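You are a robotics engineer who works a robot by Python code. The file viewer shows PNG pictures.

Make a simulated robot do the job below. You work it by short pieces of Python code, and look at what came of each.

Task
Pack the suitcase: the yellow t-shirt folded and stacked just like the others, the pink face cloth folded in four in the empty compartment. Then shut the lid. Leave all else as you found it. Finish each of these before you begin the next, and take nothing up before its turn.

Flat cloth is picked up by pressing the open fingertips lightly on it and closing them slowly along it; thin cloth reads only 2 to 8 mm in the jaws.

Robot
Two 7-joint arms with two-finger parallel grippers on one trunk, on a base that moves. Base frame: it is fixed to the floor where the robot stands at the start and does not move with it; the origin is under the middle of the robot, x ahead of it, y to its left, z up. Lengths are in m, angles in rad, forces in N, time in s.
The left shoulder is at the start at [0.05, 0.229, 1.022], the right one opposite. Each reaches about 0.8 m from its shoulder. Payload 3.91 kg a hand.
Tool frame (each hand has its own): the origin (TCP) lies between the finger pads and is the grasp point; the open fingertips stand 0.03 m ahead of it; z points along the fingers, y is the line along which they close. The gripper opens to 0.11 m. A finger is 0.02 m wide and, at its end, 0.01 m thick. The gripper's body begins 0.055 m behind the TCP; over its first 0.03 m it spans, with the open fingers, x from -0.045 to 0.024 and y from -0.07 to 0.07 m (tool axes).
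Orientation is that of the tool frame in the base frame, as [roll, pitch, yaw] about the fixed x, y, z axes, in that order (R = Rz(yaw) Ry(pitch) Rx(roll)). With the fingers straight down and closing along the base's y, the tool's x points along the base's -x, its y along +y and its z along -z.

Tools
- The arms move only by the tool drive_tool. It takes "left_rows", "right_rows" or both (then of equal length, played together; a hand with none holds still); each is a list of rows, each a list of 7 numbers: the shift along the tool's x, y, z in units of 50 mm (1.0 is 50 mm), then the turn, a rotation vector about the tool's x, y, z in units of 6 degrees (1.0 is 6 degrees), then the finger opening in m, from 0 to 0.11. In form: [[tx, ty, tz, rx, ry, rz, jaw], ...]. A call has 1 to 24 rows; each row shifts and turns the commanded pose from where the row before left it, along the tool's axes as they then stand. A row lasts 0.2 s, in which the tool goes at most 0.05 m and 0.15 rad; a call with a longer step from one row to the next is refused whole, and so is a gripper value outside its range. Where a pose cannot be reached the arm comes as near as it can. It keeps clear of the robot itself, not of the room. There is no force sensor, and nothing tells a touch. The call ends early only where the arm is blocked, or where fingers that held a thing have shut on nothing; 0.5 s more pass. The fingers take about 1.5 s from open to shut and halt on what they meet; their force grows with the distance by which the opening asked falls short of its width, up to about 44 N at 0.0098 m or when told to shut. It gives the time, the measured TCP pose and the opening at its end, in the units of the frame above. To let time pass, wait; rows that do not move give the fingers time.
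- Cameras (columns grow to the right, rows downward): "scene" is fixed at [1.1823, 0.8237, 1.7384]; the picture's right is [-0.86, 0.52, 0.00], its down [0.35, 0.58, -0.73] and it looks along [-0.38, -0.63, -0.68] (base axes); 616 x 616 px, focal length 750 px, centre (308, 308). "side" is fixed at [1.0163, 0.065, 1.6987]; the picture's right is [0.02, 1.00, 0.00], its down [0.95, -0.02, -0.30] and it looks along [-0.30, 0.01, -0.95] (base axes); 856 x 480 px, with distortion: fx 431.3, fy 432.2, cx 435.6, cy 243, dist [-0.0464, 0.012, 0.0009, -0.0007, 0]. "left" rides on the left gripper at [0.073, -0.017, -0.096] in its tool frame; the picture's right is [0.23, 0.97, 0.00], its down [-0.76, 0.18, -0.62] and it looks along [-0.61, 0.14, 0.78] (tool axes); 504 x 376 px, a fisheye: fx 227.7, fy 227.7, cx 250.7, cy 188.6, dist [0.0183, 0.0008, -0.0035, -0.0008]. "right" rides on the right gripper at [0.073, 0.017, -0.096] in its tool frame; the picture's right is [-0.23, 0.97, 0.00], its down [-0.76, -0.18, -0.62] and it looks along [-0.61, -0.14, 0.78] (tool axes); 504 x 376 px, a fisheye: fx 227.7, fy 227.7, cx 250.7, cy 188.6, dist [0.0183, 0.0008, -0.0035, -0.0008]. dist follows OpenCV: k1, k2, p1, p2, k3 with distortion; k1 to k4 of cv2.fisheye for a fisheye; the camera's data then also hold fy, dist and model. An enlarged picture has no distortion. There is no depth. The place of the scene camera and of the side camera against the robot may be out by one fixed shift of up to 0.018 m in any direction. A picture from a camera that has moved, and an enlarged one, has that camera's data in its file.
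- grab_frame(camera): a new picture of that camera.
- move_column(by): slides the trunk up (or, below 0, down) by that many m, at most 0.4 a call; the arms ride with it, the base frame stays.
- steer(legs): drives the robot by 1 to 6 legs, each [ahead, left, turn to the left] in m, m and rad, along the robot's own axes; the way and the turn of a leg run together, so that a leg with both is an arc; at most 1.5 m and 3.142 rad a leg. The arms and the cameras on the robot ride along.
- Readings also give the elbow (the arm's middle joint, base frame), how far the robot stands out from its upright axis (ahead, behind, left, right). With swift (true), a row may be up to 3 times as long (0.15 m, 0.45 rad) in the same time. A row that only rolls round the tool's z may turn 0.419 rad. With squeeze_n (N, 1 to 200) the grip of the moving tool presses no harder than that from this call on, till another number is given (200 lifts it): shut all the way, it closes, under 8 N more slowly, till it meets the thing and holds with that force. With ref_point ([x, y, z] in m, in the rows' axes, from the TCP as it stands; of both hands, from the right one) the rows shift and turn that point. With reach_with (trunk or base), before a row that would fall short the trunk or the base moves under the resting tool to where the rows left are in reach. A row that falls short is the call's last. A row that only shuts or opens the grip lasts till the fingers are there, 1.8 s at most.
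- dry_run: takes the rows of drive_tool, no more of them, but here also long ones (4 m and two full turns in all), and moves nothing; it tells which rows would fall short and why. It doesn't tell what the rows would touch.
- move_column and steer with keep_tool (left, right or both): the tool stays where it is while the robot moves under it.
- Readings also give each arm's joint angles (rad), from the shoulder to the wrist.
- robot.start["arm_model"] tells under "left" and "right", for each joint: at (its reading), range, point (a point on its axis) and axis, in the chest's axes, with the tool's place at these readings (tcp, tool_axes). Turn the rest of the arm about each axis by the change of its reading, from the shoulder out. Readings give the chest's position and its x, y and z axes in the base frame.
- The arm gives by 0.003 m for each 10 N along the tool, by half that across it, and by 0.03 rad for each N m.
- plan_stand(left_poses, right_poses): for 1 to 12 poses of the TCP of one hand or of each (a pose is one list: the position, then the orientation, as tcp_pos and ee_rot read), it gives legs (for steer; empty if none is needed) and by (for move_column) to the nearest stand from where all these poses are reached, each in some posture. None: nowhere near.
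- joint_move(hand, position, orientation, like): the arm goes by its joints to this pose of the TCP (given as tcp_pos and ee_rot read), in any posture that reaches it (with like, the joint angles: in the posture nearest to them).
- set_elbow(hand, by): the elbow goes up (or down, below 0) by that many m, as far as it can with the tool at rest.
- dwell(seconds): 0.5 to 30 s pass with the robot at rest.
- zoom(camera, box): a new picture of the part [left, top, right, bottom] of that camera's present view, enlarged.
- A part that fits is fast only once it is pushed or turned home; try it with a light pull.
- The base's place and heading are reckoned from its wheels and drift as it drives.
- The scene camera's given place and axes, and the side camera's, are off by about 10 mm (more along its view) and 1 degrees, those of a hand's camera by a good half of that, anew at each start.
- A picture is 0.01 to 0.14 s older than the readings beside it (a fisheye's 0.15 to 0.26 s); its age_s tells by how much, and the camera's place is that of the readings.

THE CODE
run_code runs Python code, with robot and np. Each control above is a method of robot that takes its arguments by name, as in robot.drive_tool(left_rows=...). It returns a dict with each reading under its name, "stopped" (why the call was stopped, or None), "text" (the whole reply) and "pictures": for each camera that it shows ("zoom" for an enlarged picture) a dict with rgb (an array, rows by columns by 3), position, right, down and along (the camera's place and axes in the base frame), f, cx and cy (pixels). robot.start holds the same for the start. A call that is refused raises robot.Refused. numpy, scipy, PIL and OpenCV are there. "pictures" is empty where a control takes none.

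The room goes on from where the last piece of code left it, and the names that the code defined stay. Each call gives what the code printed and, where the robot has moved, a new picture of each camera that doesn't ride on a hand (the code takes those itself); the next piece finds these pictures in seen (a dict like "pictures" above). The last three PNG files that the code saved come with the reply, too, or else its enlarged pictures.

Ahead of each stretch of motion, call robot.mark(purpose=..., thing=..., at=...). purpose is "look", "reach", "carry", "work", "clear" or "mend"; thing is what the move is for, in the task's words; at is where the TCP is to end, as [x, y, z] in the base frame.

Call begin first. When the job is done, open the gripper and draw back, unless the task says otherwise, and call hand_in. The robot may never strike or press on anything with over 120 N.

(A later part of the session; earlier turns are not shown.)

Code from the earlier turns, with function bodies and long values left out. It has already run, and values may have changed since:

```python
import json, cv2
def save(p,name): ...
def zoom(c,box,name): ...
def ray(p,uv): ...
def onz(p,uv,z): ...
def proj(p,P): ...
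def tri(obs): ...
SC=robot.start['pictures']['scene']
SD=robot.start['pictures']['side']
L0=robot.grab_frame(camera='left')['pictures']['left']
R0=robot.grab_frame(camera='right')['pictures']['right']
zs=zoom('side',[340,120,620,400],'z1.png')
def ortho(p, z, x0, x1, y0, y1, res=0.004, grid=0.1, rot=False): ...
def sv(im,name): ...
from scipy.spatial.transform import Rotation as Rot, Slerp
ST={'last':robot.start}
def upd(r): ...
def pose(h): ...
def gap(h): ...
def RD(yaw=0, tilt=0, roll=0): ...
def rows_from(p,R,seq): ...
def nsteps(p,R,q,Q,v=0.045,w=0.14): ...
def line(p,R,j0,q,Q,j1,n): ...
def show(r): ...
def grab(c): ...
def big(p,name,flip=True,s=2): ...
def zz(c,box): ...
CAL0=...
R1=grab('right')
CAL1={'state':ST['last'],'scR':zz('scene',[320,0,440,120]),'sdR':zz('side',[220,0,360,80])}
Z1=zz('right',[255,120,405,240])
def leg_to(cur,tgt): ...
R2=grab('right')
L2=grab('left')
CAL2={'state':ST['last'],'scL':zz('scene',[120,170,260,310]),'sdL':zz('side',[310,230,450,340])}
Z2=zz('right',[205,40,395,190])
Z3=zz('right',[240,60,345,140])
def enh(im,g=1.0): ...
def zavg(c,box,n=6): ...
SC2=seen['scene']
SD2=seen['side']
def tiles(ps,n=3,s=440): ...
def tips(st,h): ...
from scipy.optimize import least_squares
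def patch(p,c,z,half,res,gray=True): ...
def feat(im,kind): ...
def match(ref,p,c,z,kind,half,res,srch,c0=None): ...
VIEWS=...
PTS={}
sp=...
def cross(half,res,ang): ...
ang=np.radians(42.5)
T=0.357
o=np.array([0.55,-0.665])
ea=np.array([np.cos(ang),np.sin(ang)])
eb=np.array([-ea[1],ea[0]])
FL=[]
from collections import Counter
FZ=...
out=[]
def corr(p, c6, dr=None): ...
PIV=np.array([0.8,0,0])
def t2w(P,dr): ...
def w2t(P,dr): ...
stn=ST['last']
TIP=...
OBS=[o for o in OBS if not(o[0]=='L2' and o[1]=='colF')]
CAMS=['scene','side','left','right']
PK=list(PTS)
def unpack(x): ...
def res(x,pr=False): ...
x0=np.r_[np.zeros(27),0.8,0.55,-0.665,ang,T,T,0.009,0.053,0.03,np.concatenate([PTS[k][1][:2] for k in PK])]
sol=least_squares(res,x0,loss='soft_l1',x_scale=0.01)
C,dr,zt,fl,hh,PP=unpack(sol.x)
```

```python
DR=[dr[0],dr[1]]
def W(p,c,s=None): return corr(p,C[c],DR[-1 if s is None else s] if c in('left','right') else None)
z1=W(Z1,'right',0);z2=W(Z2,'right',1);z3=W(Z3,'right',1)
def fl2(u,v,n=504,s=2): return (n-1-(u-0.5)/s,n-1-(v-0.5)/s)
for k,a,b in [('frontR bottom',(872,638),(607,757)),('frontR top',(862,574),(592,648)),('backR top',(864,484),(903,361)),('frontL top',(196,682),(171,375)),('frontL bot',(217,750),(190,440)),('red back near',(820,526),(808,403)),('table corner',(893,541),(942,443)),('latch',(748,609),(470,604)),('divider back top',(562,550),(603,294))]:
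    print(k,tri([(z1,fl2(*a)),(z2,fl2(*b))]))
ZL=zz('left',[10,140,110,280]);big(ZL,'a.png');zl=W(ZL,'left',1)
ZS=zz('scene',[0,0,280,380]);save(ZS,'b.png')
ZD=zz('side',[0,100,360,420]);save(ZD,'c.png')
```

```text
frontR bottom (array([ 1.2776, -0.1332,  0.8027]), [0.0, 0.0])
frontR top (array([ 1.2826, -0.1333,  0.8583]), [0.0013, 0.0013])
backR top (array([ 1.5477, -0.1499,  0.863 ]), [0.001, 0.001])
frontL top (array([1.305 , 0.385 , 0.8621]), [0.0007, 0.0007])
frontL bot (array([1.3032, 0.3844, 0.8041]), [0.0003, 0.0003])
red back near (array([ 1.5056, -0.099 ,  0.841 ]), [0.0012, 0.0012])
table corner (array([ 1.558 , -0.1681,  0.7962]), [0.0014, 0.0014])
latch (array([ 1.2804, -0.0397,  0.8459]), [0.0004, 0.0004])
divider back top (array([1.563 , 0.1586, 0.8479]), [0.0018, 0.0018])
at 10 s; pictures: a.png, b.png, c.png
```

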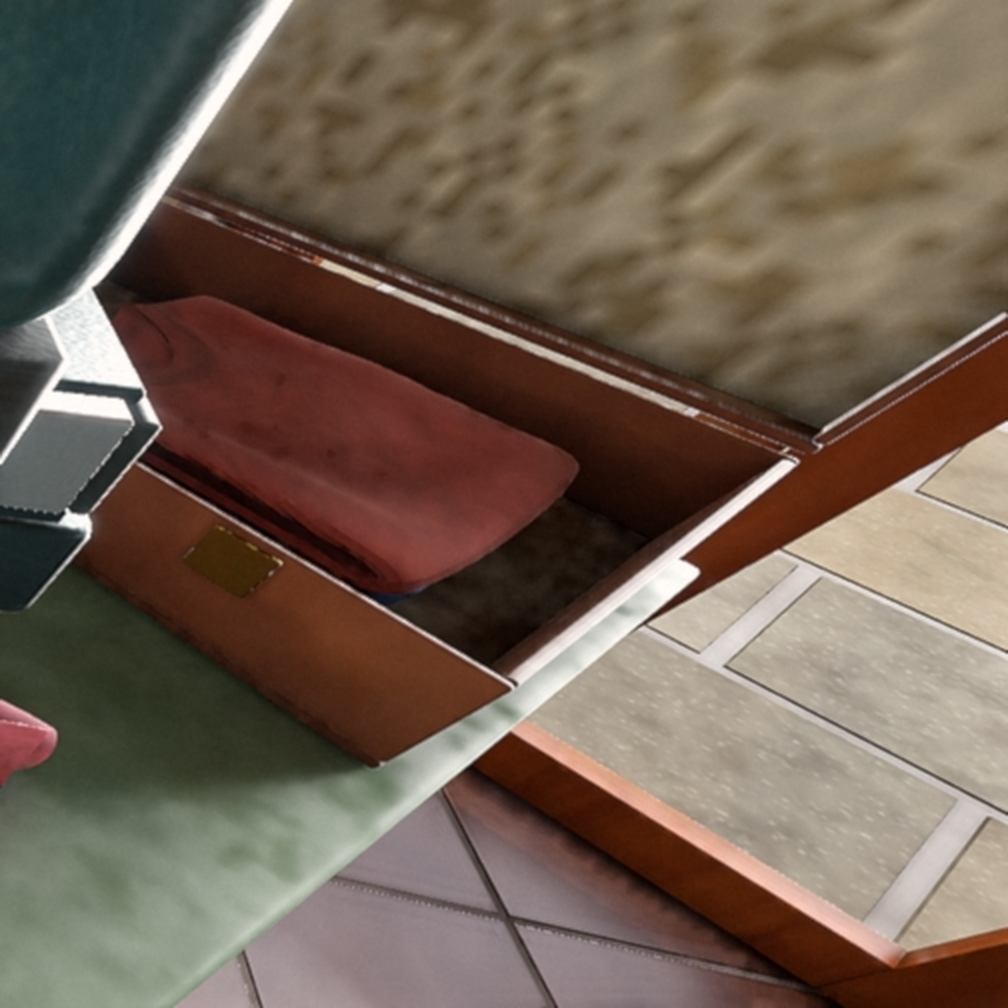

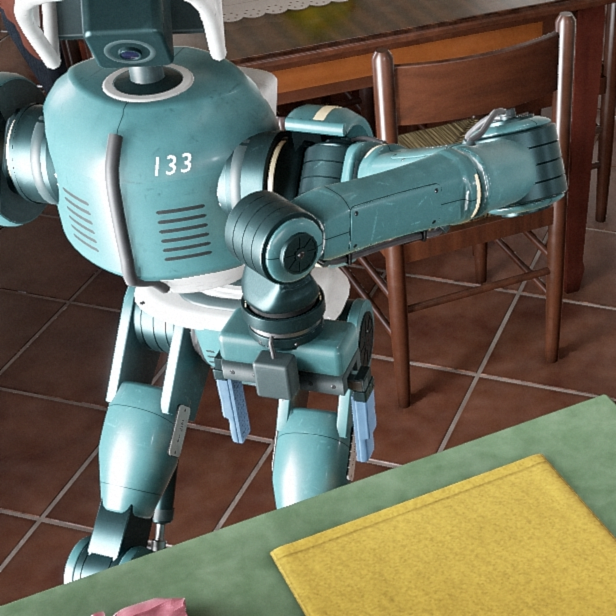

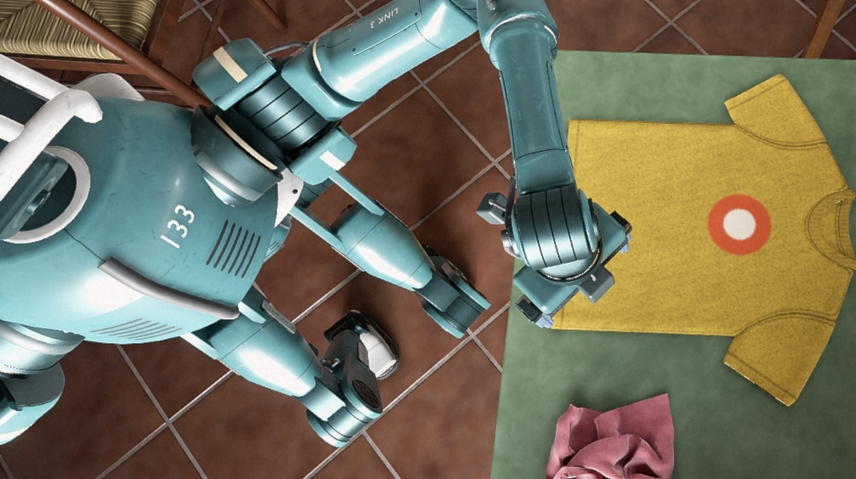

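```python
zs_=W(ZS,'scene');zd_=W(ZD,'side')
b=ST['last']['robot x, y, heading'];bw=t2w([b[0],b[1],0],DR[1]);hw=b[2]+DR[1][2]
for k,a,c in [('logo',(173,163),(178,228)),('bar low',(132,283),(235,312)),('bar top',(115,138),(103,265)),('knee',(78,565),(335,432)),('thigh',(125,513),(310,390)),('plate',(178,432),(272,312))]:
    X,e=tri([(zs_,a),(zd_,c)]);print(k,Rot.from_euler('z',-hw).apply(X-bw),e)
for k,a,c in [('red near front',(553,645),(400,585)),('red near back',(936,305),(577,462)),('red far back',(560,183),(208,297))]:
    print(k,tri([(z3,fl2(*a)),(zl,fl2(*c))]))
for k,a in [('nf',(553,650)),('nb',(938,305)),('fb',(560,183)),('ff',(152,440)),('c1',(218,367)),('c2',(445,227))]: print(k,onz(z3,fl2(*a),0.84)[0])
sd=W(SD,'side');print('table',onz(sd,[(354,130),(607,138),(317,478),(635,478)],0.799))
print('table leg',onz(W(R0,'right',0),[(257,62)],0),onz(W(L0,'left',0),[(174,46),(275,68)],0))
print('pits etc',onz(sd,[(487,181),(488,327),(553,192),(560,317),(568,225),(573,281)],0.802))
```

```text
logo [0.1209 0.056  1.0687] [0.0018, 0.0018]
bar low [ 0.1545 -0.0053  0.927 ] [0.0004, 0.0004]
bar top [ 0.116  -0.0104  1.0885] [0.0015, 0.0015]
knee [ 0.1984 -0.1702  0.459 ] [0.0003, 0.0003]
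thigh [ 0.1093 -0.1426  0.4828] [0.0073, 0.0073]
plate [-0.0276 -0.0978  0.5363] [0.0034, 0.0034]
red near front (array([ 1.3379, -0.0872,  0.8392]), [0.0005, 0.0005])
red near back (array([ 1.5073, -0.0946,  0.8397]), [0.0001, 0.0001])
red far back (array([1.5145, 0.0895, 0.84  ]), [0.0013, 0.0013])
nf [ 1.3356 -0.0898  0.84  ]
nb [ 1.507  -0.0957  0.84  ]
fb [1.5164 0.0918 0.84  ]
ff [1.3407 0.1001 0.84  ]
c1 [1.376  0.1154 0.84  ]
c2 [1.4738 0.1109 0.84  ]
table [[ 0.4377 -0.1044  0.799 ]
 [ 0.4676  0.5007  0.799 ]
 [ 1.1825 -0.1446  0.799 ]
 [ 1.1956  0.4543  0.799 ]]
table leg [[ 0.4574 -0.0621  0.    ]] [[ 0.4748 -0.0451  0.    ]
 [ 0.4931  0.4467  0.    ]]
pits etc [[0.579  0.2056 0.802 ]
 [0.9075 0.1899 0.802 ]
 [0.6085 0.3543 0.802 ]
 [0.8902 0.3403 0.802 ]
 [0.6885 0.3794 0.802 ]
 [0.8148 0.376  0.802 ]]
at 10 s; pictures: none, as the robot has not moved
```

```python
TA=np.radians(-3.3);TO=np.array([0.730,-0.0568,0.0]);RT=Rot.from_euler('z',TA)
def T2W(P): return RT.apply(np.asarray(P,float))+TO
def W2T(P): return RT.inv().apply(np.asarray(P,float)-TO)
def inT(p):
    q=dict(p);q['position']=W2T(p['position'])
    for k in('right','down','along'): q[k]=RT.inv().apply(p[k])
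    return q
def TC(p,c,s=None): return inT(W(p,c,s))
def top(p,c,z=0.802,box=(-0.3,0.3,-0.08,0.5),res=0.0006,grid=0.05,s=None): return ortho(TC(p,c,s),z,*box,res,grid,rot=True)
sv(top(zs,'side'),'a.png')
AM=robot.start['arm_model']
def fk(h,q):
    m=AM[h];M=np.eye(4);pts=[];axs=[]
    for i in range(7):
        a=np.array(m['axis'][i]);a=a/np.linalg.norm(a);p=np.array(m['point'][i])
        pts.append(M[:3,:3]@p+M[:3,3]);axs.append(M[:3,:3]@a)
        R=Rot.from_rotvec(a*(q[i]-m['at'][i])).as_matrix();E=np.eye(4);E[:3,:3]=R;E[:3,3]=p-R@p;M=M@E
    return M[:3,:3]@np.array(m['tcp'])+M[:3,3],M[:3,:3]@np.array(m['tool_axes']).T,np.array(pts),np.array(axs)
def ik(h,p,R,q0,it=60):
    q=np.array(q0,float);rg=np.array(AM[h]['range'])
    for k in range(it):
        t,M,pts,ax=fk(h,q);e=np.r_[p-t,0.3*Rot.from_matrix(R@M.T).as_rotvec()]
        if np.linalg.norm(e)<2e-4: break
        J=np.vstack([np.cross(ax,t-pts).T,0.3*ax.T])
        e=e*min(1,0.05/np.linalg.norm(e))
        q=np.clip(q+J.T@np.linalg.solve(J@J.T+1e-4*np.eye(6),e),rg[:,0]+0.03,rg[:,1]-0.03)
    t,M,pts,ax=fk(h,q);return q,np.linalg.norm(np.r_[p-t,0.3*Rot.from_matrix(R@M.T).as_rotvec()])
def spheres(h,q):
    t,M,pts,ax=fk(h,q);S=[]
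    for a,b,r in[(pts[1],pts[3],0.06),(pts[3],pts[5],0.05)]:
        S+=[np.r_[a+(b-a)*s,r] for s in np.linspace(0,1,7)]
    S+=[np.r_[t+M@[0,0,-0.14],0.048]]+[np.r_[t+M@[0,y,-0.085],0.036] for y in(-0.04,0,0.04)]+[np.r_[t+M@[0.073,0.017*(1 if h=='right' else -1),-0.1],0.022],np.r_[t+M@[-0.033,0,-0.07],0.018],np.r_[t,0.02]]
    return np.array(S)
def clear(qL,qR):
    A=spheres('left',qL);B=spheres('right',qR)
    d=np.linalg.norm(A[:,None,:3]-B[None,:,:3],axis=2)-A[:,None,3]-B[None,:,3]
    body=[np.linalg.norm(S[7:,:3]-np.c_[np.zeros((len(S)-7,2)),np.clip(S[7:,2],-0.2,0.25)],axis=1)-S[7:,3]-0.16 for S in(A,B)]
    return d.min(),min(body[0].min(),body[1].min())
def tipP(c,R): return np.asarray(c,float)-R.apply([0,0,0.03])
def evalstand(bu,bv,hd,seq,zc=1.0215,q0=None,pr=False):
    Rb=Rot.from_euler('z',hd,degrees=True);q={h:np.array(ST['last'][h+'_joint angles']) if q0 is None else q0[h] for h in('left','right')};out=[]
    for s in seq:
        er=0
        for h,(c,R) in zip(('left','right'),s):
            q[h],e=ik(h,Rb.inv().apply(tipP(c,R)-[bu,bv,zc]),(Rb.inv()*R).as_matrix(),q[h]);er=max(er,e)
        out.append([er,*clear(q['left'],q['right']),min(q['left'][3],q['right'][3])])
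        if pr: print(np.array(out[-1]),q['left'].round(2),q['right'].round(2))
    out=np.array(out);return out[:,0].max(),out[:,1].min(),out[:,2].min(),out[:,3].min()
def seqf(tl,yr,yl):
    S=[]
    for u,z in[(0.089,0.9),(0.089,0.8),(-0.08,0.985),(-0.089,0.8),(0.06,0.96)]:
        S.append((([u,0.02,z],RD(yl,0)),([u,0.41,z],RD(yr,tl))))
    return S
for hd in(90,105,120):
  for bu in(-0.05,0.03,0.11):
    for bv in(-0.28,-0.32):
        print(hd,bu,bv,np.array(evalstand(bu,bv,hd,seqf(35,100,0))),np.array(evalstand(bu,bv,hd,seqf(35,100,180))))
```

```text
90 -0.05 -0.28 [0.002  0.0711 0.0657 0.7148] [0.0004 0.0422 0.0567 0.7148]
90 -0.05 -0.32 [ 0.2444 -0.0823  0.1049  0.0649] [ 0.2444 -0.0671  0.0781  0.0649]
90 0.03 -0.28 [ 0.345  -0.0108  0.0531  0.0649] [ 0.345  -0.0109  0.0531  0.0649]
90 0.03 -0.32 [ 0.1069 -0.0378  0.1056  0.0649] [ 0.1069 -0.0478  0.1006  0.0649]
90 0.11 -0.28 [0.1842 0.0448 0.0648 0.0649] [ 0.1842 -0.0066  0.0648  0.0649]
90 0.11 -0.32 [0.1812 0.0587 0.1046 0.0796] [0.1812 0.0203 0.1047 0.0796]
105 -0.05 -0.28 [0.0721 0.0719 0.0652 1.1969] [0.043  0.0488 0.0598 1.1969]
105 -0.05 -0.32 [0.1179 0.0817 0.1068 0.9432] [0.0482 0.0449 0.0849 0.9432]
105 0.03 -0.28 [0.089  0.0981 0.0666 0.9213] [0.0003 0.0692 0.0476 0.9213]
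105 0.03 -0.32 [0.124  0.0916 0.1085 0.5633] [0.0002 0.0643 0.0691 0.5633]
105 0.11 -0.28 [0.1507 0.0854 0.0648 0.2647] [0.0001 0.0635 0.0648 0.2647]
105 0.11 -0.32 [ 0.2294 -0.0513  0.1055  0.0649] [ 0.2294 -0.055   0.0987  0.0649]
120 -0.05 -0.28 [0.2136 0.1131 0.0677 1.2777] [0.1638 0.0957 0.0401 1.2502]
120 -0.05 -0.32 [0.2646 0.1192 0.1093 1.1146] [0.1808 0.099  0.0661 1.0903]
120 0.03 -0.28 [0.1473 0.0753 0.0784 1.3269] [0.0386 0.0579 0.0406 1.3269]
120 0.03 -0.32 [0.1826 0.1043 0.1087 1.1204] [0.0526 0.0669 0.0738 1.1204]
120 0.11 -0.28 [0.2011 0.1101 0.0664 1.0284] [0.0002 0.086  0.0501 1.0284]
120 0.11 -0.32 [0.2295 0.1148 0.1083 0.7615] [0.0003 0.0906 0.0681 0.7615]
at 10 s; pictures: a.png
```

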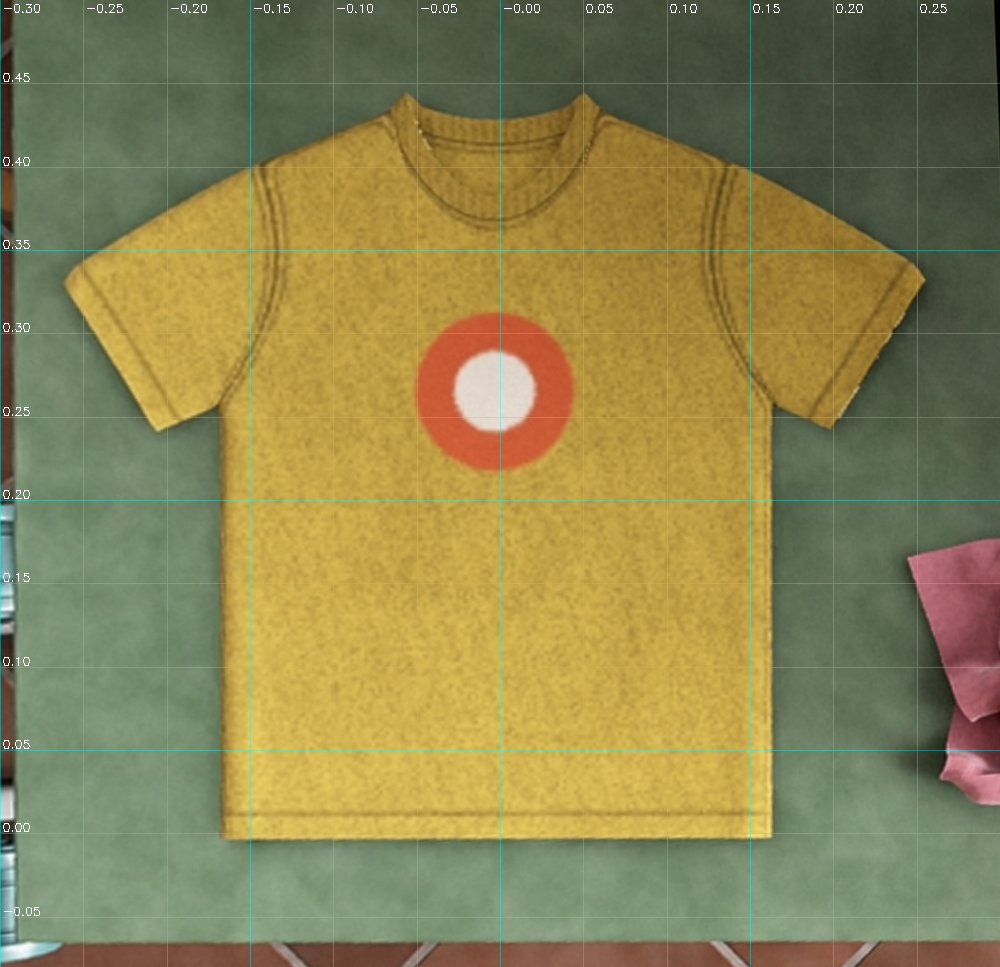

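```python
def seqg(tl):
    S=[]
    for u,z,yr,t in[(0.086,0.9,90,tl),(0.086,0.8,90,tl),(-0.085,0.99,105,tl+10),(0.086,0.81,90,tl),(-0.09,0.8,108,tl),(0.06,0.96,100,tl+10)]:
        S.append((([u,0.02,z],RD(180,0,-2.5)),([u,0.42,z],RD(yr,t))))
    return S
print(RD(180,0,-2.5).apply([0,0,1]))
for hd in(105,112,120):
  for bu in(-0.02,0.02,0.06):
    for bv in(-0.29,-0.31):
        print(hd,bu,bv,np.array(evalstand(bu,bv,hd,seqg(25))),np.array(evalstand(bu,bv,hd,seqg(32))))
```

```text
[ 0.      0.0436 -0.999 ]
105 -0.02 -0.29 [0.0131 0.02   0.036  0.8554] [0.0131 0.0321 0.036  1.0418]
105 -0.02 -0.31 [0.012  0.0155 0.0507 0.6658] [0.012  0.0295 0.0507 0.8976]
105 0.02 -0.29 [0.0011 0.0373 0.0444 0.6571] [0.0011 0.0493 0.0444 0.8906]
105 0.02 -0.31 [0.0009 0.0293 0.0555 0.3522] [0.0009 0.0435 0.0555 0.7192]
105 0.06 -0.29 [0.0001 0.0539 0.0545 0.2174] [0.0001 0.0663 0.0545 0.6763]
105 0.06 -0.31 [ 0.36   -0.0837  0.0674  0.0649] [0.0001 0.0591 0.0674 0.409 ]
112 -0.02 -0.29 [0.048  0.0393 0.0516 1.084 ] [0.048  0.048  0.0516 1.2348]
112 -0.02 -0.31 [0.0516 0.0433 0.0668 0.9458] [0.0516 0.0561 0.0668 1.1167]
112 0.02 -0.29 [0.0115 0.0322 0.0296 0.9428] [0.0115 0.0402 0.0296 1.112 ]
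112 0.02 -0.31 [0.0117 0.0328 0.0429 0.7833] [0.0117 0.0435 0.0429 0.9834]
112 0.06 -0.29 [0.0005 0.053  0.0455 0.7512] [0.0005 0.0608 0.0455 0.9552]
112 0.06 -0.31 [0.0005 0.0499 0.0556 0.5299] [0.0005 0.0616 0.0556 0.8058]
120 -0.02 -0.29 [0.1135 0.0736 0.0443 1.2906] [0.1135 0.0809 0.0443 1.3351]
120 -0.02 -0.31 [0.121  0.091  0.0591 1.177 ] [0.121  0.1005 0.0591 1.2527]
120 0.02 -0.29 [0.0487 0.0441 0.0438 1.1781] [0.0487 0.0516 0.0438 1.3167]
120 0.02 -0.31 [0.0551 0.0553 0.0604 1.0565] [0.0551 0.0636 0.0604 1.21  ]
120 0.06 -0.29 [0.0118 0.0441 0.0286 1.0362] [0.0118 0.049  0.0286 1.1896]
120 0.06 -0.31 [0.0135 0.0432 0.041  0.8998] [0.0135 0.0508 0.041  1.0749]
at 10 s; pictures: none, as the robot has not moved
```

```python
def T2B(P): return w2t(T2W(P),DR[-1])
def B2T(P): return W2T(t2w(P,DR[-1]))
def RT2B(R): return Rot.from_euler('z',TA-DR[-1][2])*R
def RB2T(R): return Rot.from_euler('z',-(TA-DR[-1][2]))*R
def baseT():
    b=ST['last']['robot x, y, heading'];p=B2T([b[0],b[1],0]);return p[0],p[1],np.degrees(b[2]+DR[-1][2]-TA)
def legT(u,v,hd,cur=None):
    cur=baseT() if cur is None else cur
    return leg_to([cur[0],cur[1],np.radians(cur[2])],[u,v,np.radians(hd)])
print(baseT())
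lg=legT(0.065,-0.305,112);print(lg)
robot.mark(purpose='reach',thing='yellow t-shirt',at=T2B([0.056,0.145,1.15]).tolist())
r=upd(robot.steer(legs=[lg]));show(r);print(baseT())
```

```text
(np.float64(0.06845017832408534), np.float64(-0.4820474312713935), np.float64(48.55644008369185))
[0.18313599648943055, 0.035061550104653304, 1.1072990097258755]
t 13.2 stopped None base [0.7764, -0.3728, 1.901] trunk [-0.242, 0.261]
  left [0.327, -0.0468, 1.0163] [-3.14, 0.002, -1.237] gap 0.1101 elb [0.27, -0.3379, 1.156] q [2.36, 0.932, -2.082, 1.602, -1.124, 1.705, -2.557]
  right [0.7909, 0.0767, 1.1503] [-3.141, 0.663, -1.239] gap 0.1101 elb [1.101, -0.009, 1.1741] q [2.234, 0.745, -1.365, 1.923, -1.499, 1.765, -1.957]
(np.float64(0.0672654384169981), np.float64(-0.3098362342157069), np.float64(111.40991020954316))
at 13 s; pictures: scene, side
```

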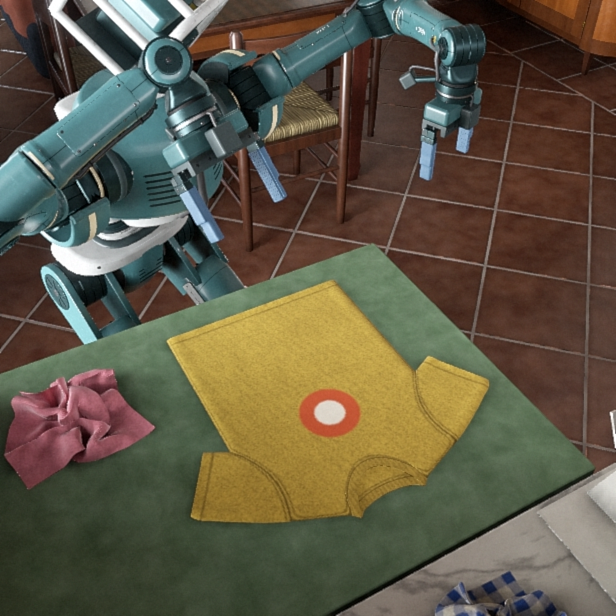

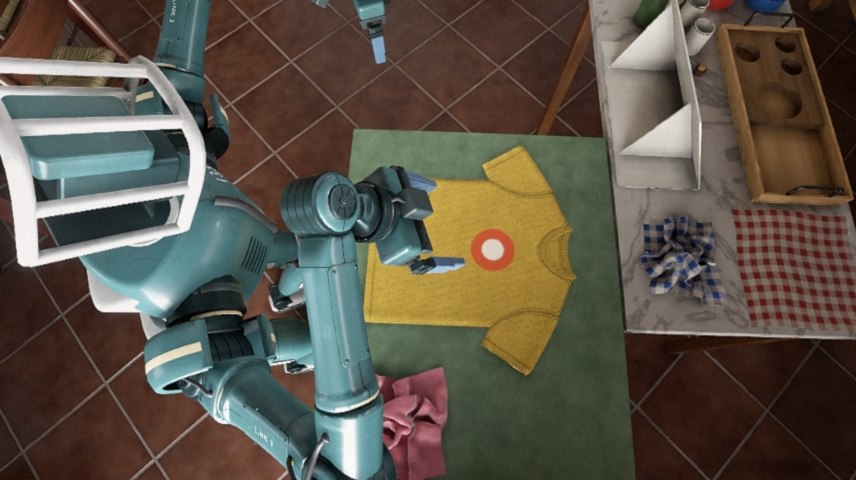

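```python
R3=grab('right');L3=grab('left')
ref=W(SD,'side')
def localize(pairs,d0):
    def f(d): return np.concatenate([(proj(corr(p,C[c],d),P)[0]-uv) for p,c,P,uv in pairs])
    s=least_squares(f,d0,loss='soft_l1',x_scale=0.01);return s.x,f(s.x).reshape(-1,2)
prs=[]
for k,P in PP.items():
    m=match(ref,W(R3,'right'),P,zt,'shirt',55 if k=='dot' else 24,0.001,25)
    if m and m[1]>0.93: prs.append((R3,'right',P,m[0]));print(k,m[1],m[2]-P)
d,e=localize(prs,DR[-1]);print(d,e);DR.append(d);print(baseT())
def poseT(h):
    p,R=pose(h);R=RB2T(R);return B2T(p)+R.apply([0,0,0.03]),R   # fingertip-centre point, in table frame
CMD={}
def sync():
    for h in('left','right'):
        p,R=pose(h);CMD[h]=(p,R,CMD[h][2] if h in CMD else 0.11)
sync()
def cmdT(h):
    p,R,j=CMD[h];R=RB2T(R);return B2T(p)+R.apply([0,0,0.03]),R,j
def K(c,R,j): return (np.array(c,float),R,j)
def plan(keys,v=0.04,w=0.13,ease=True):
    # keys: list of dict(left=(tip,R,jaw), right=..., n=rows); tip positions in the table frame
    hs=[h for h in('left','right') if any(h in k for k in keys)]
    cur={h:cmdT(h) for h in hs};seq={h:[] for h in hs}
    for k in keys:
        tg={h:k.get(h,cur[h]) for h in hs}
        n=max(max(nsteps(tipP(cur[h][0],cur[h][1]),cur[h][1],tipP(tg[h][0],tg[h][1]),tg[h][1],k.get('v',v),w) for h in hs),k.get('n',1))
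        for h in hs:
            seq[h]+=line(cur[h][0],cur[h][1],cur[h][2],tg[h][0],tg[h][1],tg[h][2],n);cur[h]=tg[h]
    return seq
def torows(seq,i0=0,i1=None):
    rows={};end={}
    for h,s in seq.items():
        sb=[(T2B(tipP(c,R)),RT2B(R),j) for c,R,j in s[i0:i1]]
        rows[h+'_rows']=rows_from(CMD[h][0],CMD[h][1],sb);end[h]=sb[-1]
    return rows,end
def dry(seq):
    n=len(next(iter(seq.values())));st=int(np.ceil(n/24))
    s2={h:s[::-1][::st][::-1] for h,s in seq.items()}
    rows,_=torows(s2);d=robot.dry_run(**rows);print('dry',n,'rows:',d['text'])
def rep():
    r=ST['last'];print('t',r['t'],'stopped',r['stopped'],'chest z',r['chest position'][2])
    for h in('left','right'):
        c,R=poseT(h);c0,R0,j=cmdT(h)
        print(' ',h,'tip',c,'err',((c-c0)*1000).round(1),'rot err',np.degrees((R*R0.inv()).as_rotvec()).round(1),'gap',gap(h),'elb',B2T(r[h+'_elbow']).round(3),'q',r[h+'_joint angles'])
def go(seq,**kw):
    n=len(next(iter(seq.values())))
    for i in range(0,n,24):
        rows,end=torows(seq,i,i+24)
        r=upd(robot.drive_tool(**rows,**kw))
        if r['stopped']:
            print('STOPPED',r['text'][:600]);sync()
            for h in end: CMD[h]=(CMD[h][0],CMD[h][1],end[h][2])
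            rep();return False
        CMD.update(end)
    rep();return True
def mark(purpose,thing,c): robot.mark(purpose=purpose,thing=thing,at=[round(float(x),4) for x in T2B(np.array(c,float))])
U1=0.0855
RL=RD(180,0,-2.5);RR=RD(92,30)
s=plan([dict(left=K([-0.12,0.02,0.94],RD(150,0),0.07),right=K([0.08,0.33,0.99],RD(100,33),0.07)),dict(left=K([U1,0.012,0.84],RL,0.04),right=K([U1,0.418,0.845],RR,0.036))])
dry(s)
s2=plan([dict(left=K([-0.12,0.02,0.94],RD(150,0),0.07),right=K([0.08,0.33,0.99],RD(100,33),0.07)),dict(left=K([U1,0.012,0.80],RL,0.04),right=K([U1,0.418,0.80],RR,0.036)),dict(left=K([-0.085,0.025,0.99],RL,0.04),right=K([-0.085,0.418,0.99],RD(105,42),0.036)),dict(left=K([-0.09,0.012,0.80],RL,0.04),right=K([-0.09,0.418,0.80],RD(108,32),0.036))])
dry(s2)
big(R3,'a.png')
```

```text
slN1 0.9911894798278809 [-0.0074 -0.0003  0.    ]
slN2 0.9975242614746094 [-0.0064 -0.0009  0.    ]
slF1 0.9900112152099609 [-0.0074  0.0044  0.    ]
colN 0.985762894153595 [-0.0074  0.0007  0.    ]
colF 0.9893603324890137 [-0.0094  0.0026  0.    ]
pitF 0.9967947006225586 [-0.0073  0.0032  0.    ]
[ 0.0132  0.0001 -0.0234] [[ 0.1659 -0.0888]
 [ 0.0202  0.2831]
 [ 0.0148 -0.0872]
 [ 0.4507  0.1541]
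 [-0.3067 -0.058 ]
 [-0.2542  0.0301]]
(np.float64(0.06898746763838325), np.float64(-0.3118103883887657), np.float64(110.87992506116497))
dry 13 rows: every row is in reach
dry 26 rows: every row is in reach
at 13 s; pictures: scene, side, a.png
```

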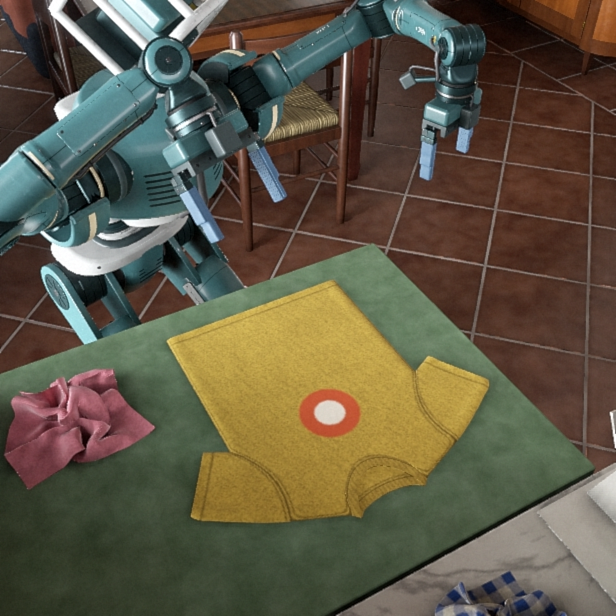

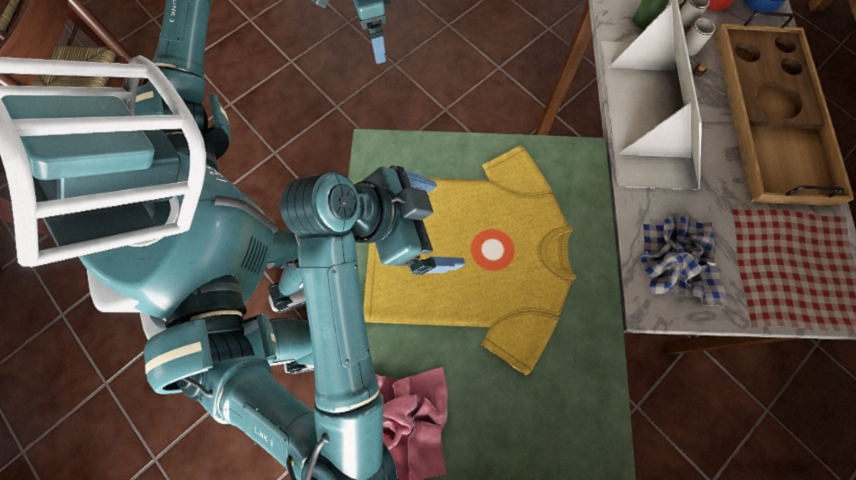

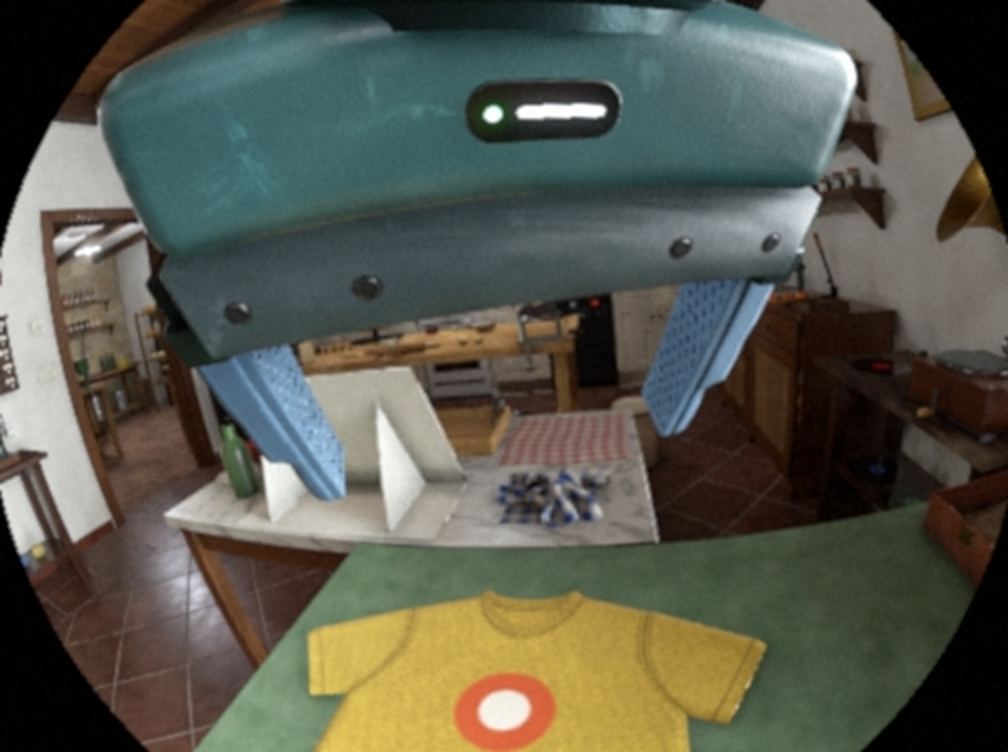

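```python
mark('reach','yellow t-shirt',[U1,0.418,0.83])
go(s)
L4=grab('left');R4=grab('right');big(L4,'a.png');big(R4,'b.png')
```

```text
t 16.3 stopped None chest z 1.0228
  left tip [0.0851 0.0112 0.8404] err [-0.4 -0.8  0.4] rot err [-0.   0.1  0.3] gap 0.0405 elb [-0.141 -0.109  1.222] q [2.351, -0.286, -2.021, 1.714, -0.799, 0.939, -0.365]
  right tip [0.0842 0.4181 0.8451] err [-1.3  0.1  0.1] rot err [0.1 0.2 0.1] gap 0.036 elb [0.325 0.122 1.041] q [1.649, 0.627, -1.667, 1.232, -1.932, 1.241, -2.129]
at 16 s; pictures: scene, side, a.png, b.png
```

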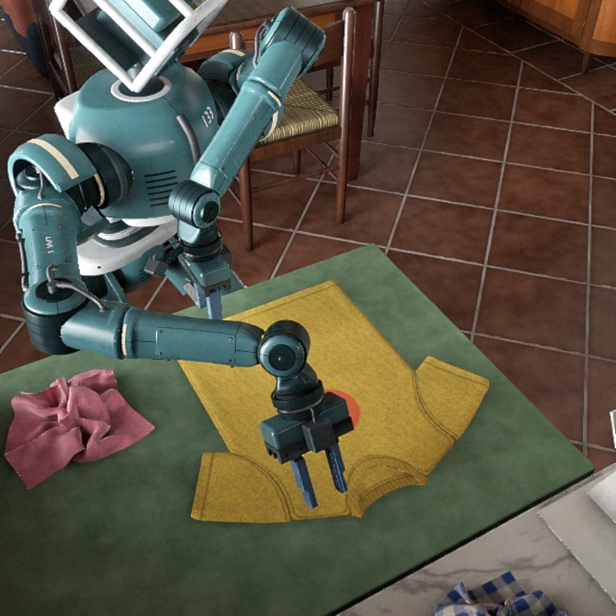

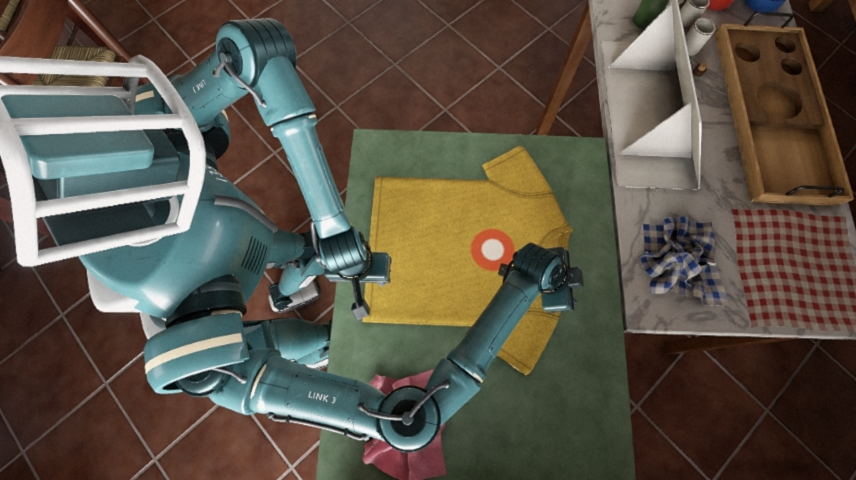

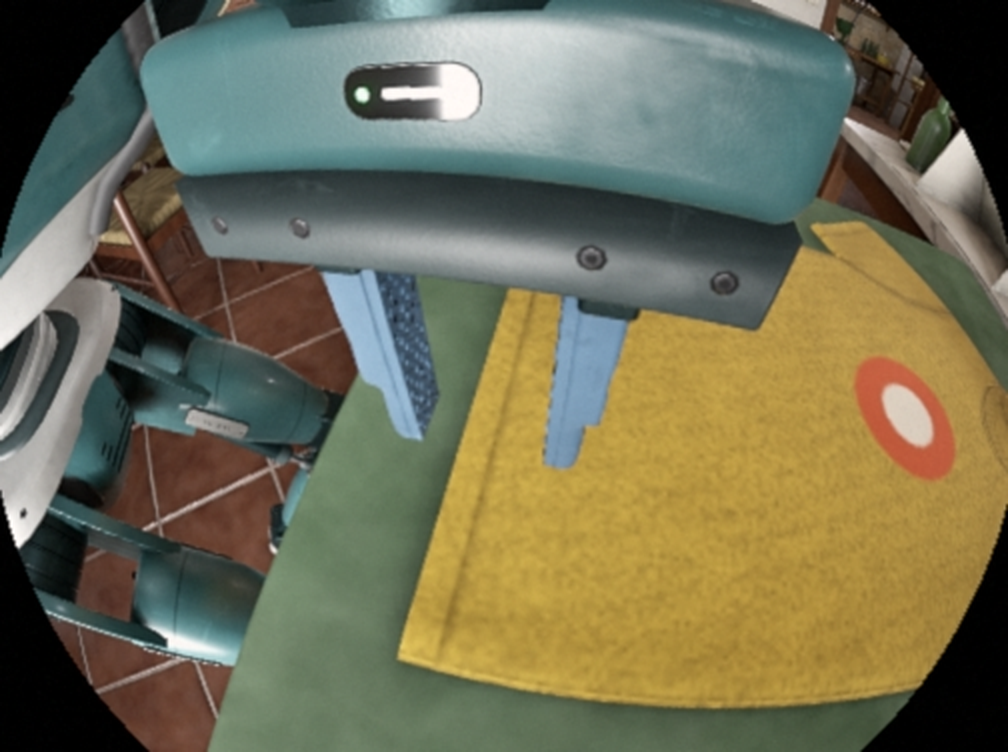

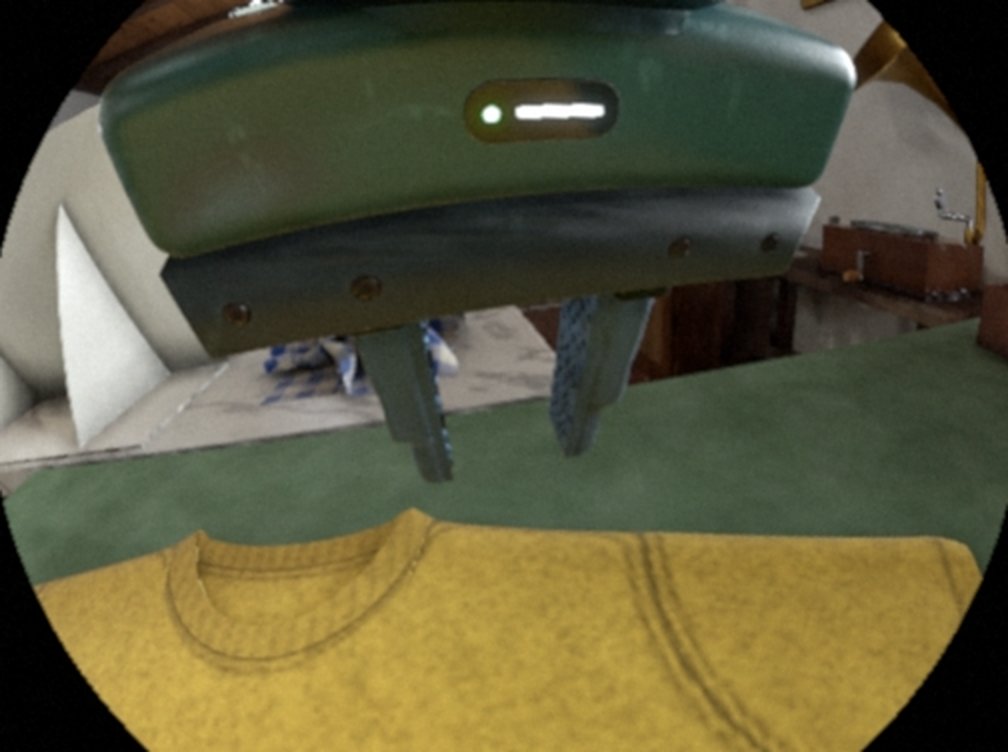

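```python
def drawfing(im,h,box,res,z=None,c=None):
    c0,R=poseT(h);c=c0 if c is None else c;g=gap(h)/2
    for s in(-1,1):
        P=c+R.apply([[0.01,s*g,0],[-0.01,s*g,0],[-0.01,s*(g+0.01),0],[0.01,s*(g+0.01),0]])
        cv2.polylines(im,[np.c_[(P[:,0]-box[0])/res,(box[3]-P[:,1])/res].round().astype(np.int32)],True,(255,0,0),1)
    return im
refT=inT(ref);refz=TC(zs,'side')
def offs(p,c,feats,half=20):
    pt=TC(p,c);O=[]
    for f in feats:
        P=np.r_[f,zt];m=match(refz,pt,P,zt,'shirt',55 if abs(f[1]-0.265)<1e-6 else half,0.001,15)
        if m and m[1]>0.95: O.append((P,m[0]));print(f,round(m[1],3),((m[2]-P)*1000).round(1))
    def g(d):
        q=dict(pt);q['position']=pt['position']+d;return np.concatenate([proj(q,P)[0]-uv for P,uv in O])
    s=least_squares(g,np.zeros(3),x_scale=0.01);print('tool truly off by',(s.x*1000).round(1),g(s.x).round(1));return s.x
oL=offs(L4,'left',[(0.162,-0.003),(-0.003,0.265),(-0.205,0.242),(-0.26,0.33)])
oR=offs(R4,'right',[(0.05,0.44),(-0.055,0.44),(0.253,0.333)])
bx=(-0.05,0.2,-0.08,0.1);a=drawfing(top(L4,'left',zt,bx,0.0004,0.02),'left',bx,0.0004)
bx=(-0.05,0.2,0.3,0.48);b=drawfing(top(R4,'right',zt,bx,0.0004,0.02),'right',bx,0.0004)
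sv(np.vstack([b,a]),'a.png')
```

```text
(0.162, -0.003) 0.997 [2.  0.8 0. ]
(-0.003, 0.265) 0.978 [  2.8 -10.5   0. ]
tool truly off by [-1.   0.9  5.5] [ 0.4  1.7 -1.8 -2.4]
(0.05, 0.44) 0.992 [-7.5  3.4  0. ]
(-0.055, 0.44) 0.99 [-8.2  4.3  0. ]
tool truly off by [ 7.5 -3.2 -0.4] [ 0.   0.3 -0.  -0.3]
at 16 s; pictures: a.png
```

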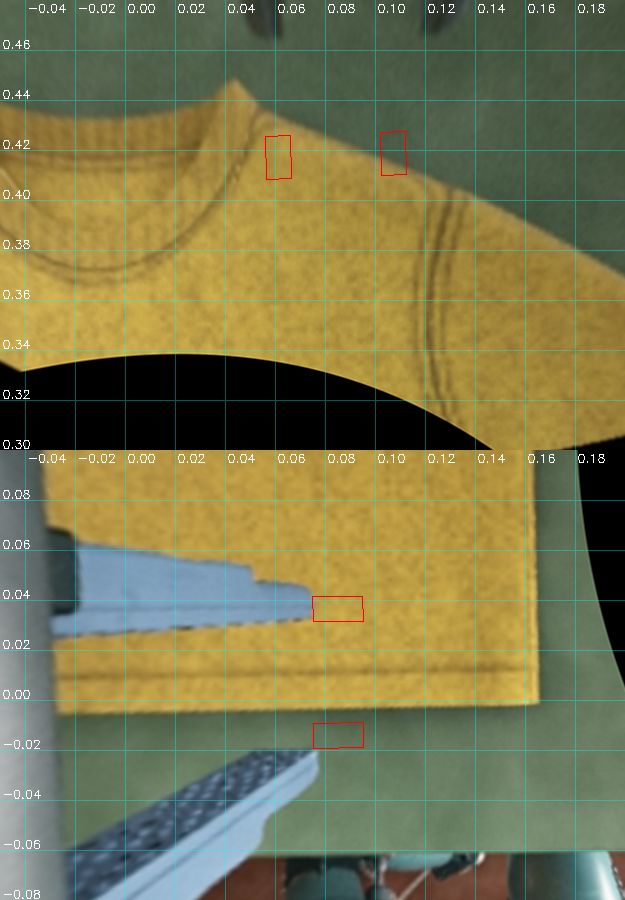

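```python
s=plan([dict(left=K([U1+0.001,0.011,0.812],RL,0.04),right=K([0.080,0.418,0.817],RR,0.036)),dict(left=K([U1+0.001,0.011,0.798],RL,0.04),right=K([0.080,0.418,0.803],RR,0.036),n=3)])
mark('reach','yellow t-shirt',[0.08,0.403,0.829])
go(s)
def handz(n=1):
    a=zz('left',[205,100,315,210]);b=zz('right',[195,110,305,220])
    return np.hstack([np.asarray(a['rgb'])[::-1,::-1],np.asarray(b['rgb'])[::-1,::-1]]).astype(np.uint8)
def lookat(c,P,half):
    p=TC(SC if c=='scene' else SD,c);u,v=proj(p,P)[0]
    hx=half if c=='scene' else half*1.78
    return zz(c,[int(u-hx),int(v-half),int(u+hx),int(v+half)])
sv(handz(),'a.png');save(lookat('scene',[U1,0.41,0.81],52),'b.png')
```

```text
t 17.5 stopped None chest z 1.0233
  left tip [0.0864 0.01   0.7993] err [-0.1 -1.   1.3] rot err [ 0.1 -0.  -0. ] gap 0.0405 elb [-0.15  -0.081  1.184] q [2.185, -0.291, -2.023, 1.723, -1.007, 0.935, -0.239]
  right tip [0.079  0.4187 0.8082] err [-1.   0.7  5.2] rot err [0.3 0.2 0.1] gap 0.0357 elb [0.319 0.124 1.025] q [1.587, 0.606, -1.688, 1.215, -1.974, 1.178, -2.091]
at 18 s; pictures: scene, side, a.png, b.png
```

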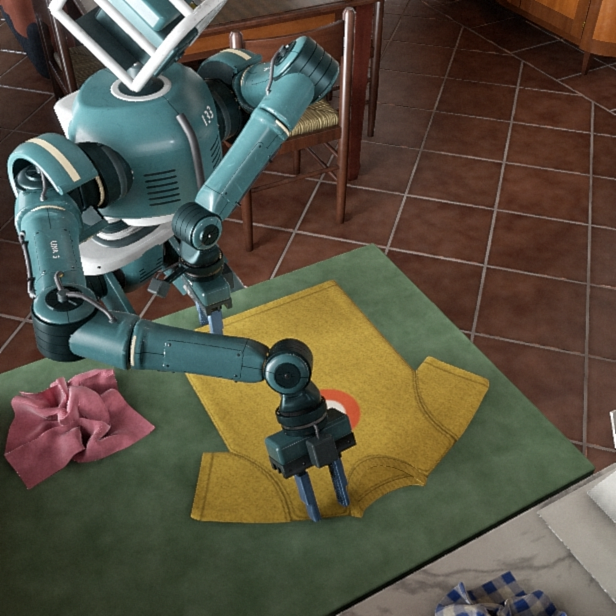

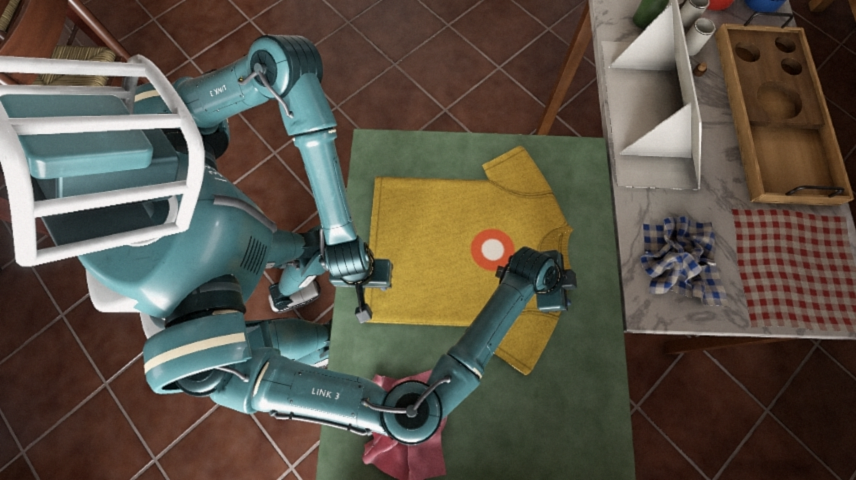

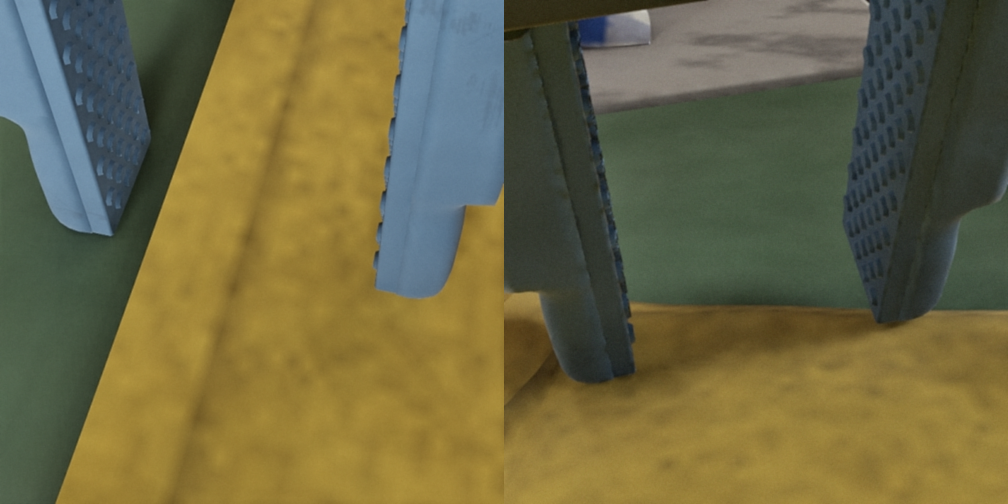

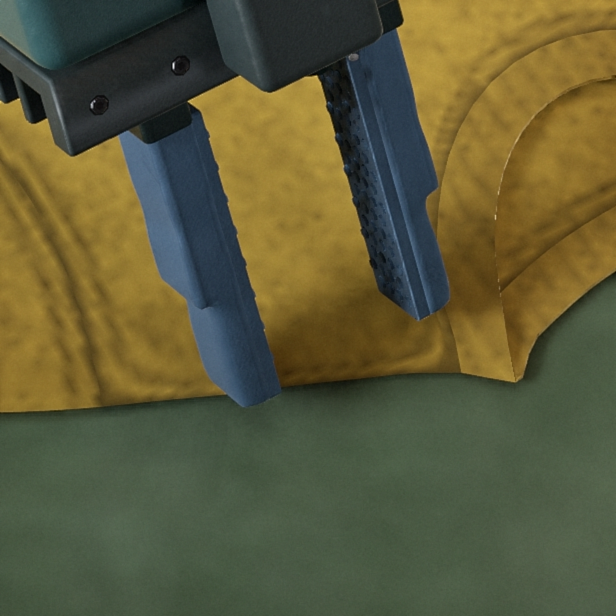

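```python
s=plan([dict(left=K([U1+0.001,0.011,0.794],RL,0.04),right=K([0.080,0.418,0.8055],RR,0.036),n=1)])
go(s)
sv(handz(),'a.png')
```

```text
t 17.9 stopped None chest z 1.0233
  left tip [0.0863 0.0102 0.7993] err [-0.2 -0.8  5.3] rot err [-0.  0. -0.] gap 0.0402 elb [-0.15  -0.081  1.184] q [2.183, -0.291, -2.023, 1.721, -1.007, 0.937, -0.241]
  right tip [0.079  0.4187 0.8083] err [-1.   0.7  2.8] rot err [ 0.3  0.1 -0. ] gap 0.0357 elb [0.319 0.124 1.025] q [1.587, 0.606, -1.688, 1.213, -1.974, 1.18, -2.091]
at 18 s; pictures: scene, side, a.png
```

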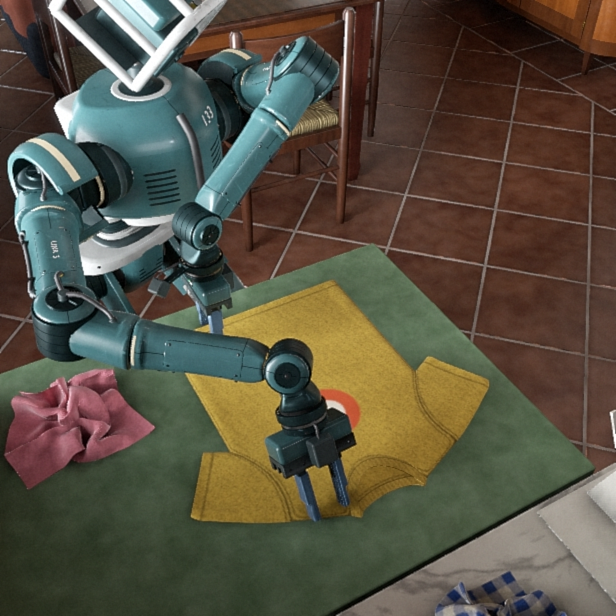

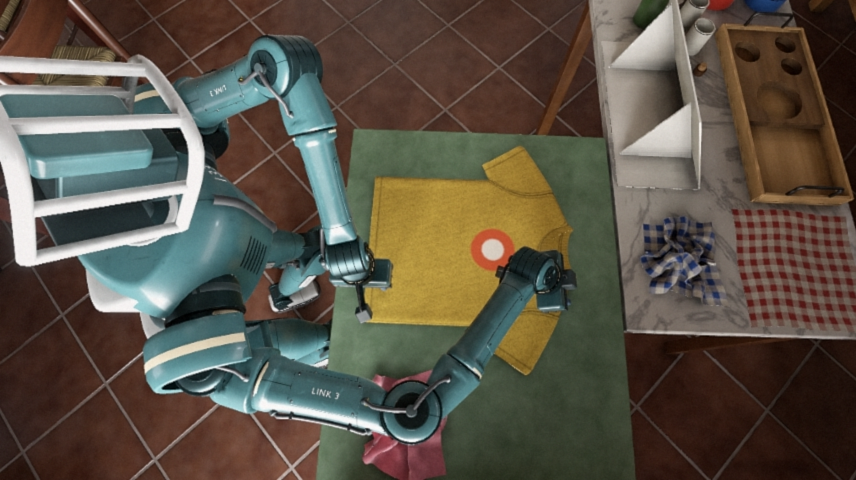

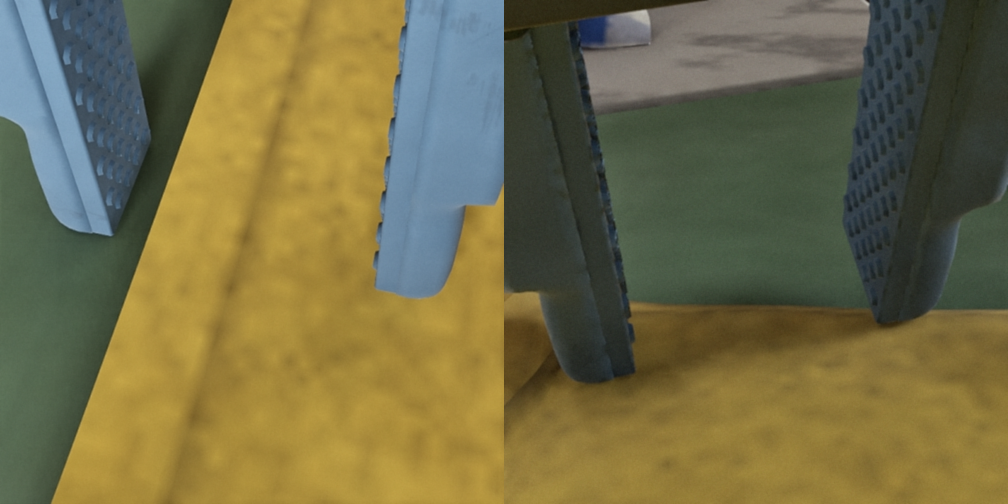

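```python
s=plan([dict(left=K([U1+0.001,0.011,0.7972],RL,0.04),right=K([0.080,0.418,0.806],RR,0.036),n=1),dict(left=K([U1+0.001,0.018,0.7968],RL,0.020),right=K([0.080,0.418,0.806],RR,0.018),n=5)])
mark('reach','yellow t-shirt',[0.08,0.403,0.832])
go(s)
sv(handz(),'a.png');save(lookat('scene',[U1,0.41,0.81],52),'b.png');save(lookat('scene',[U1,0.02,0.81],52),'c.png')
```

```text
t 19.5 stopped None chest z 1.0231
  left tip [0.086  0.0172 0.7994] err [-0.5 -0.8  2.6] rot err [0.1 0.  0.1] gap 0.0201 elb [-0.152 -0.079  1.181] q [2.175, -0.293, -2.026, 1.698, -1.007, 0.948, -0.257]
  right tip [0.0785 0.4185 0.8083] err [-1.5  0.5  2.3] rot err [0.3 0.3 0.1] gap 0.0177 elb [0.32  0.124 1.025] q [1.588, 0.607, -1.688, 1.216, -1.972, 1.178, -2.093]
at 19 s; pictures: scene, side, a.png, b.png, c.png
```

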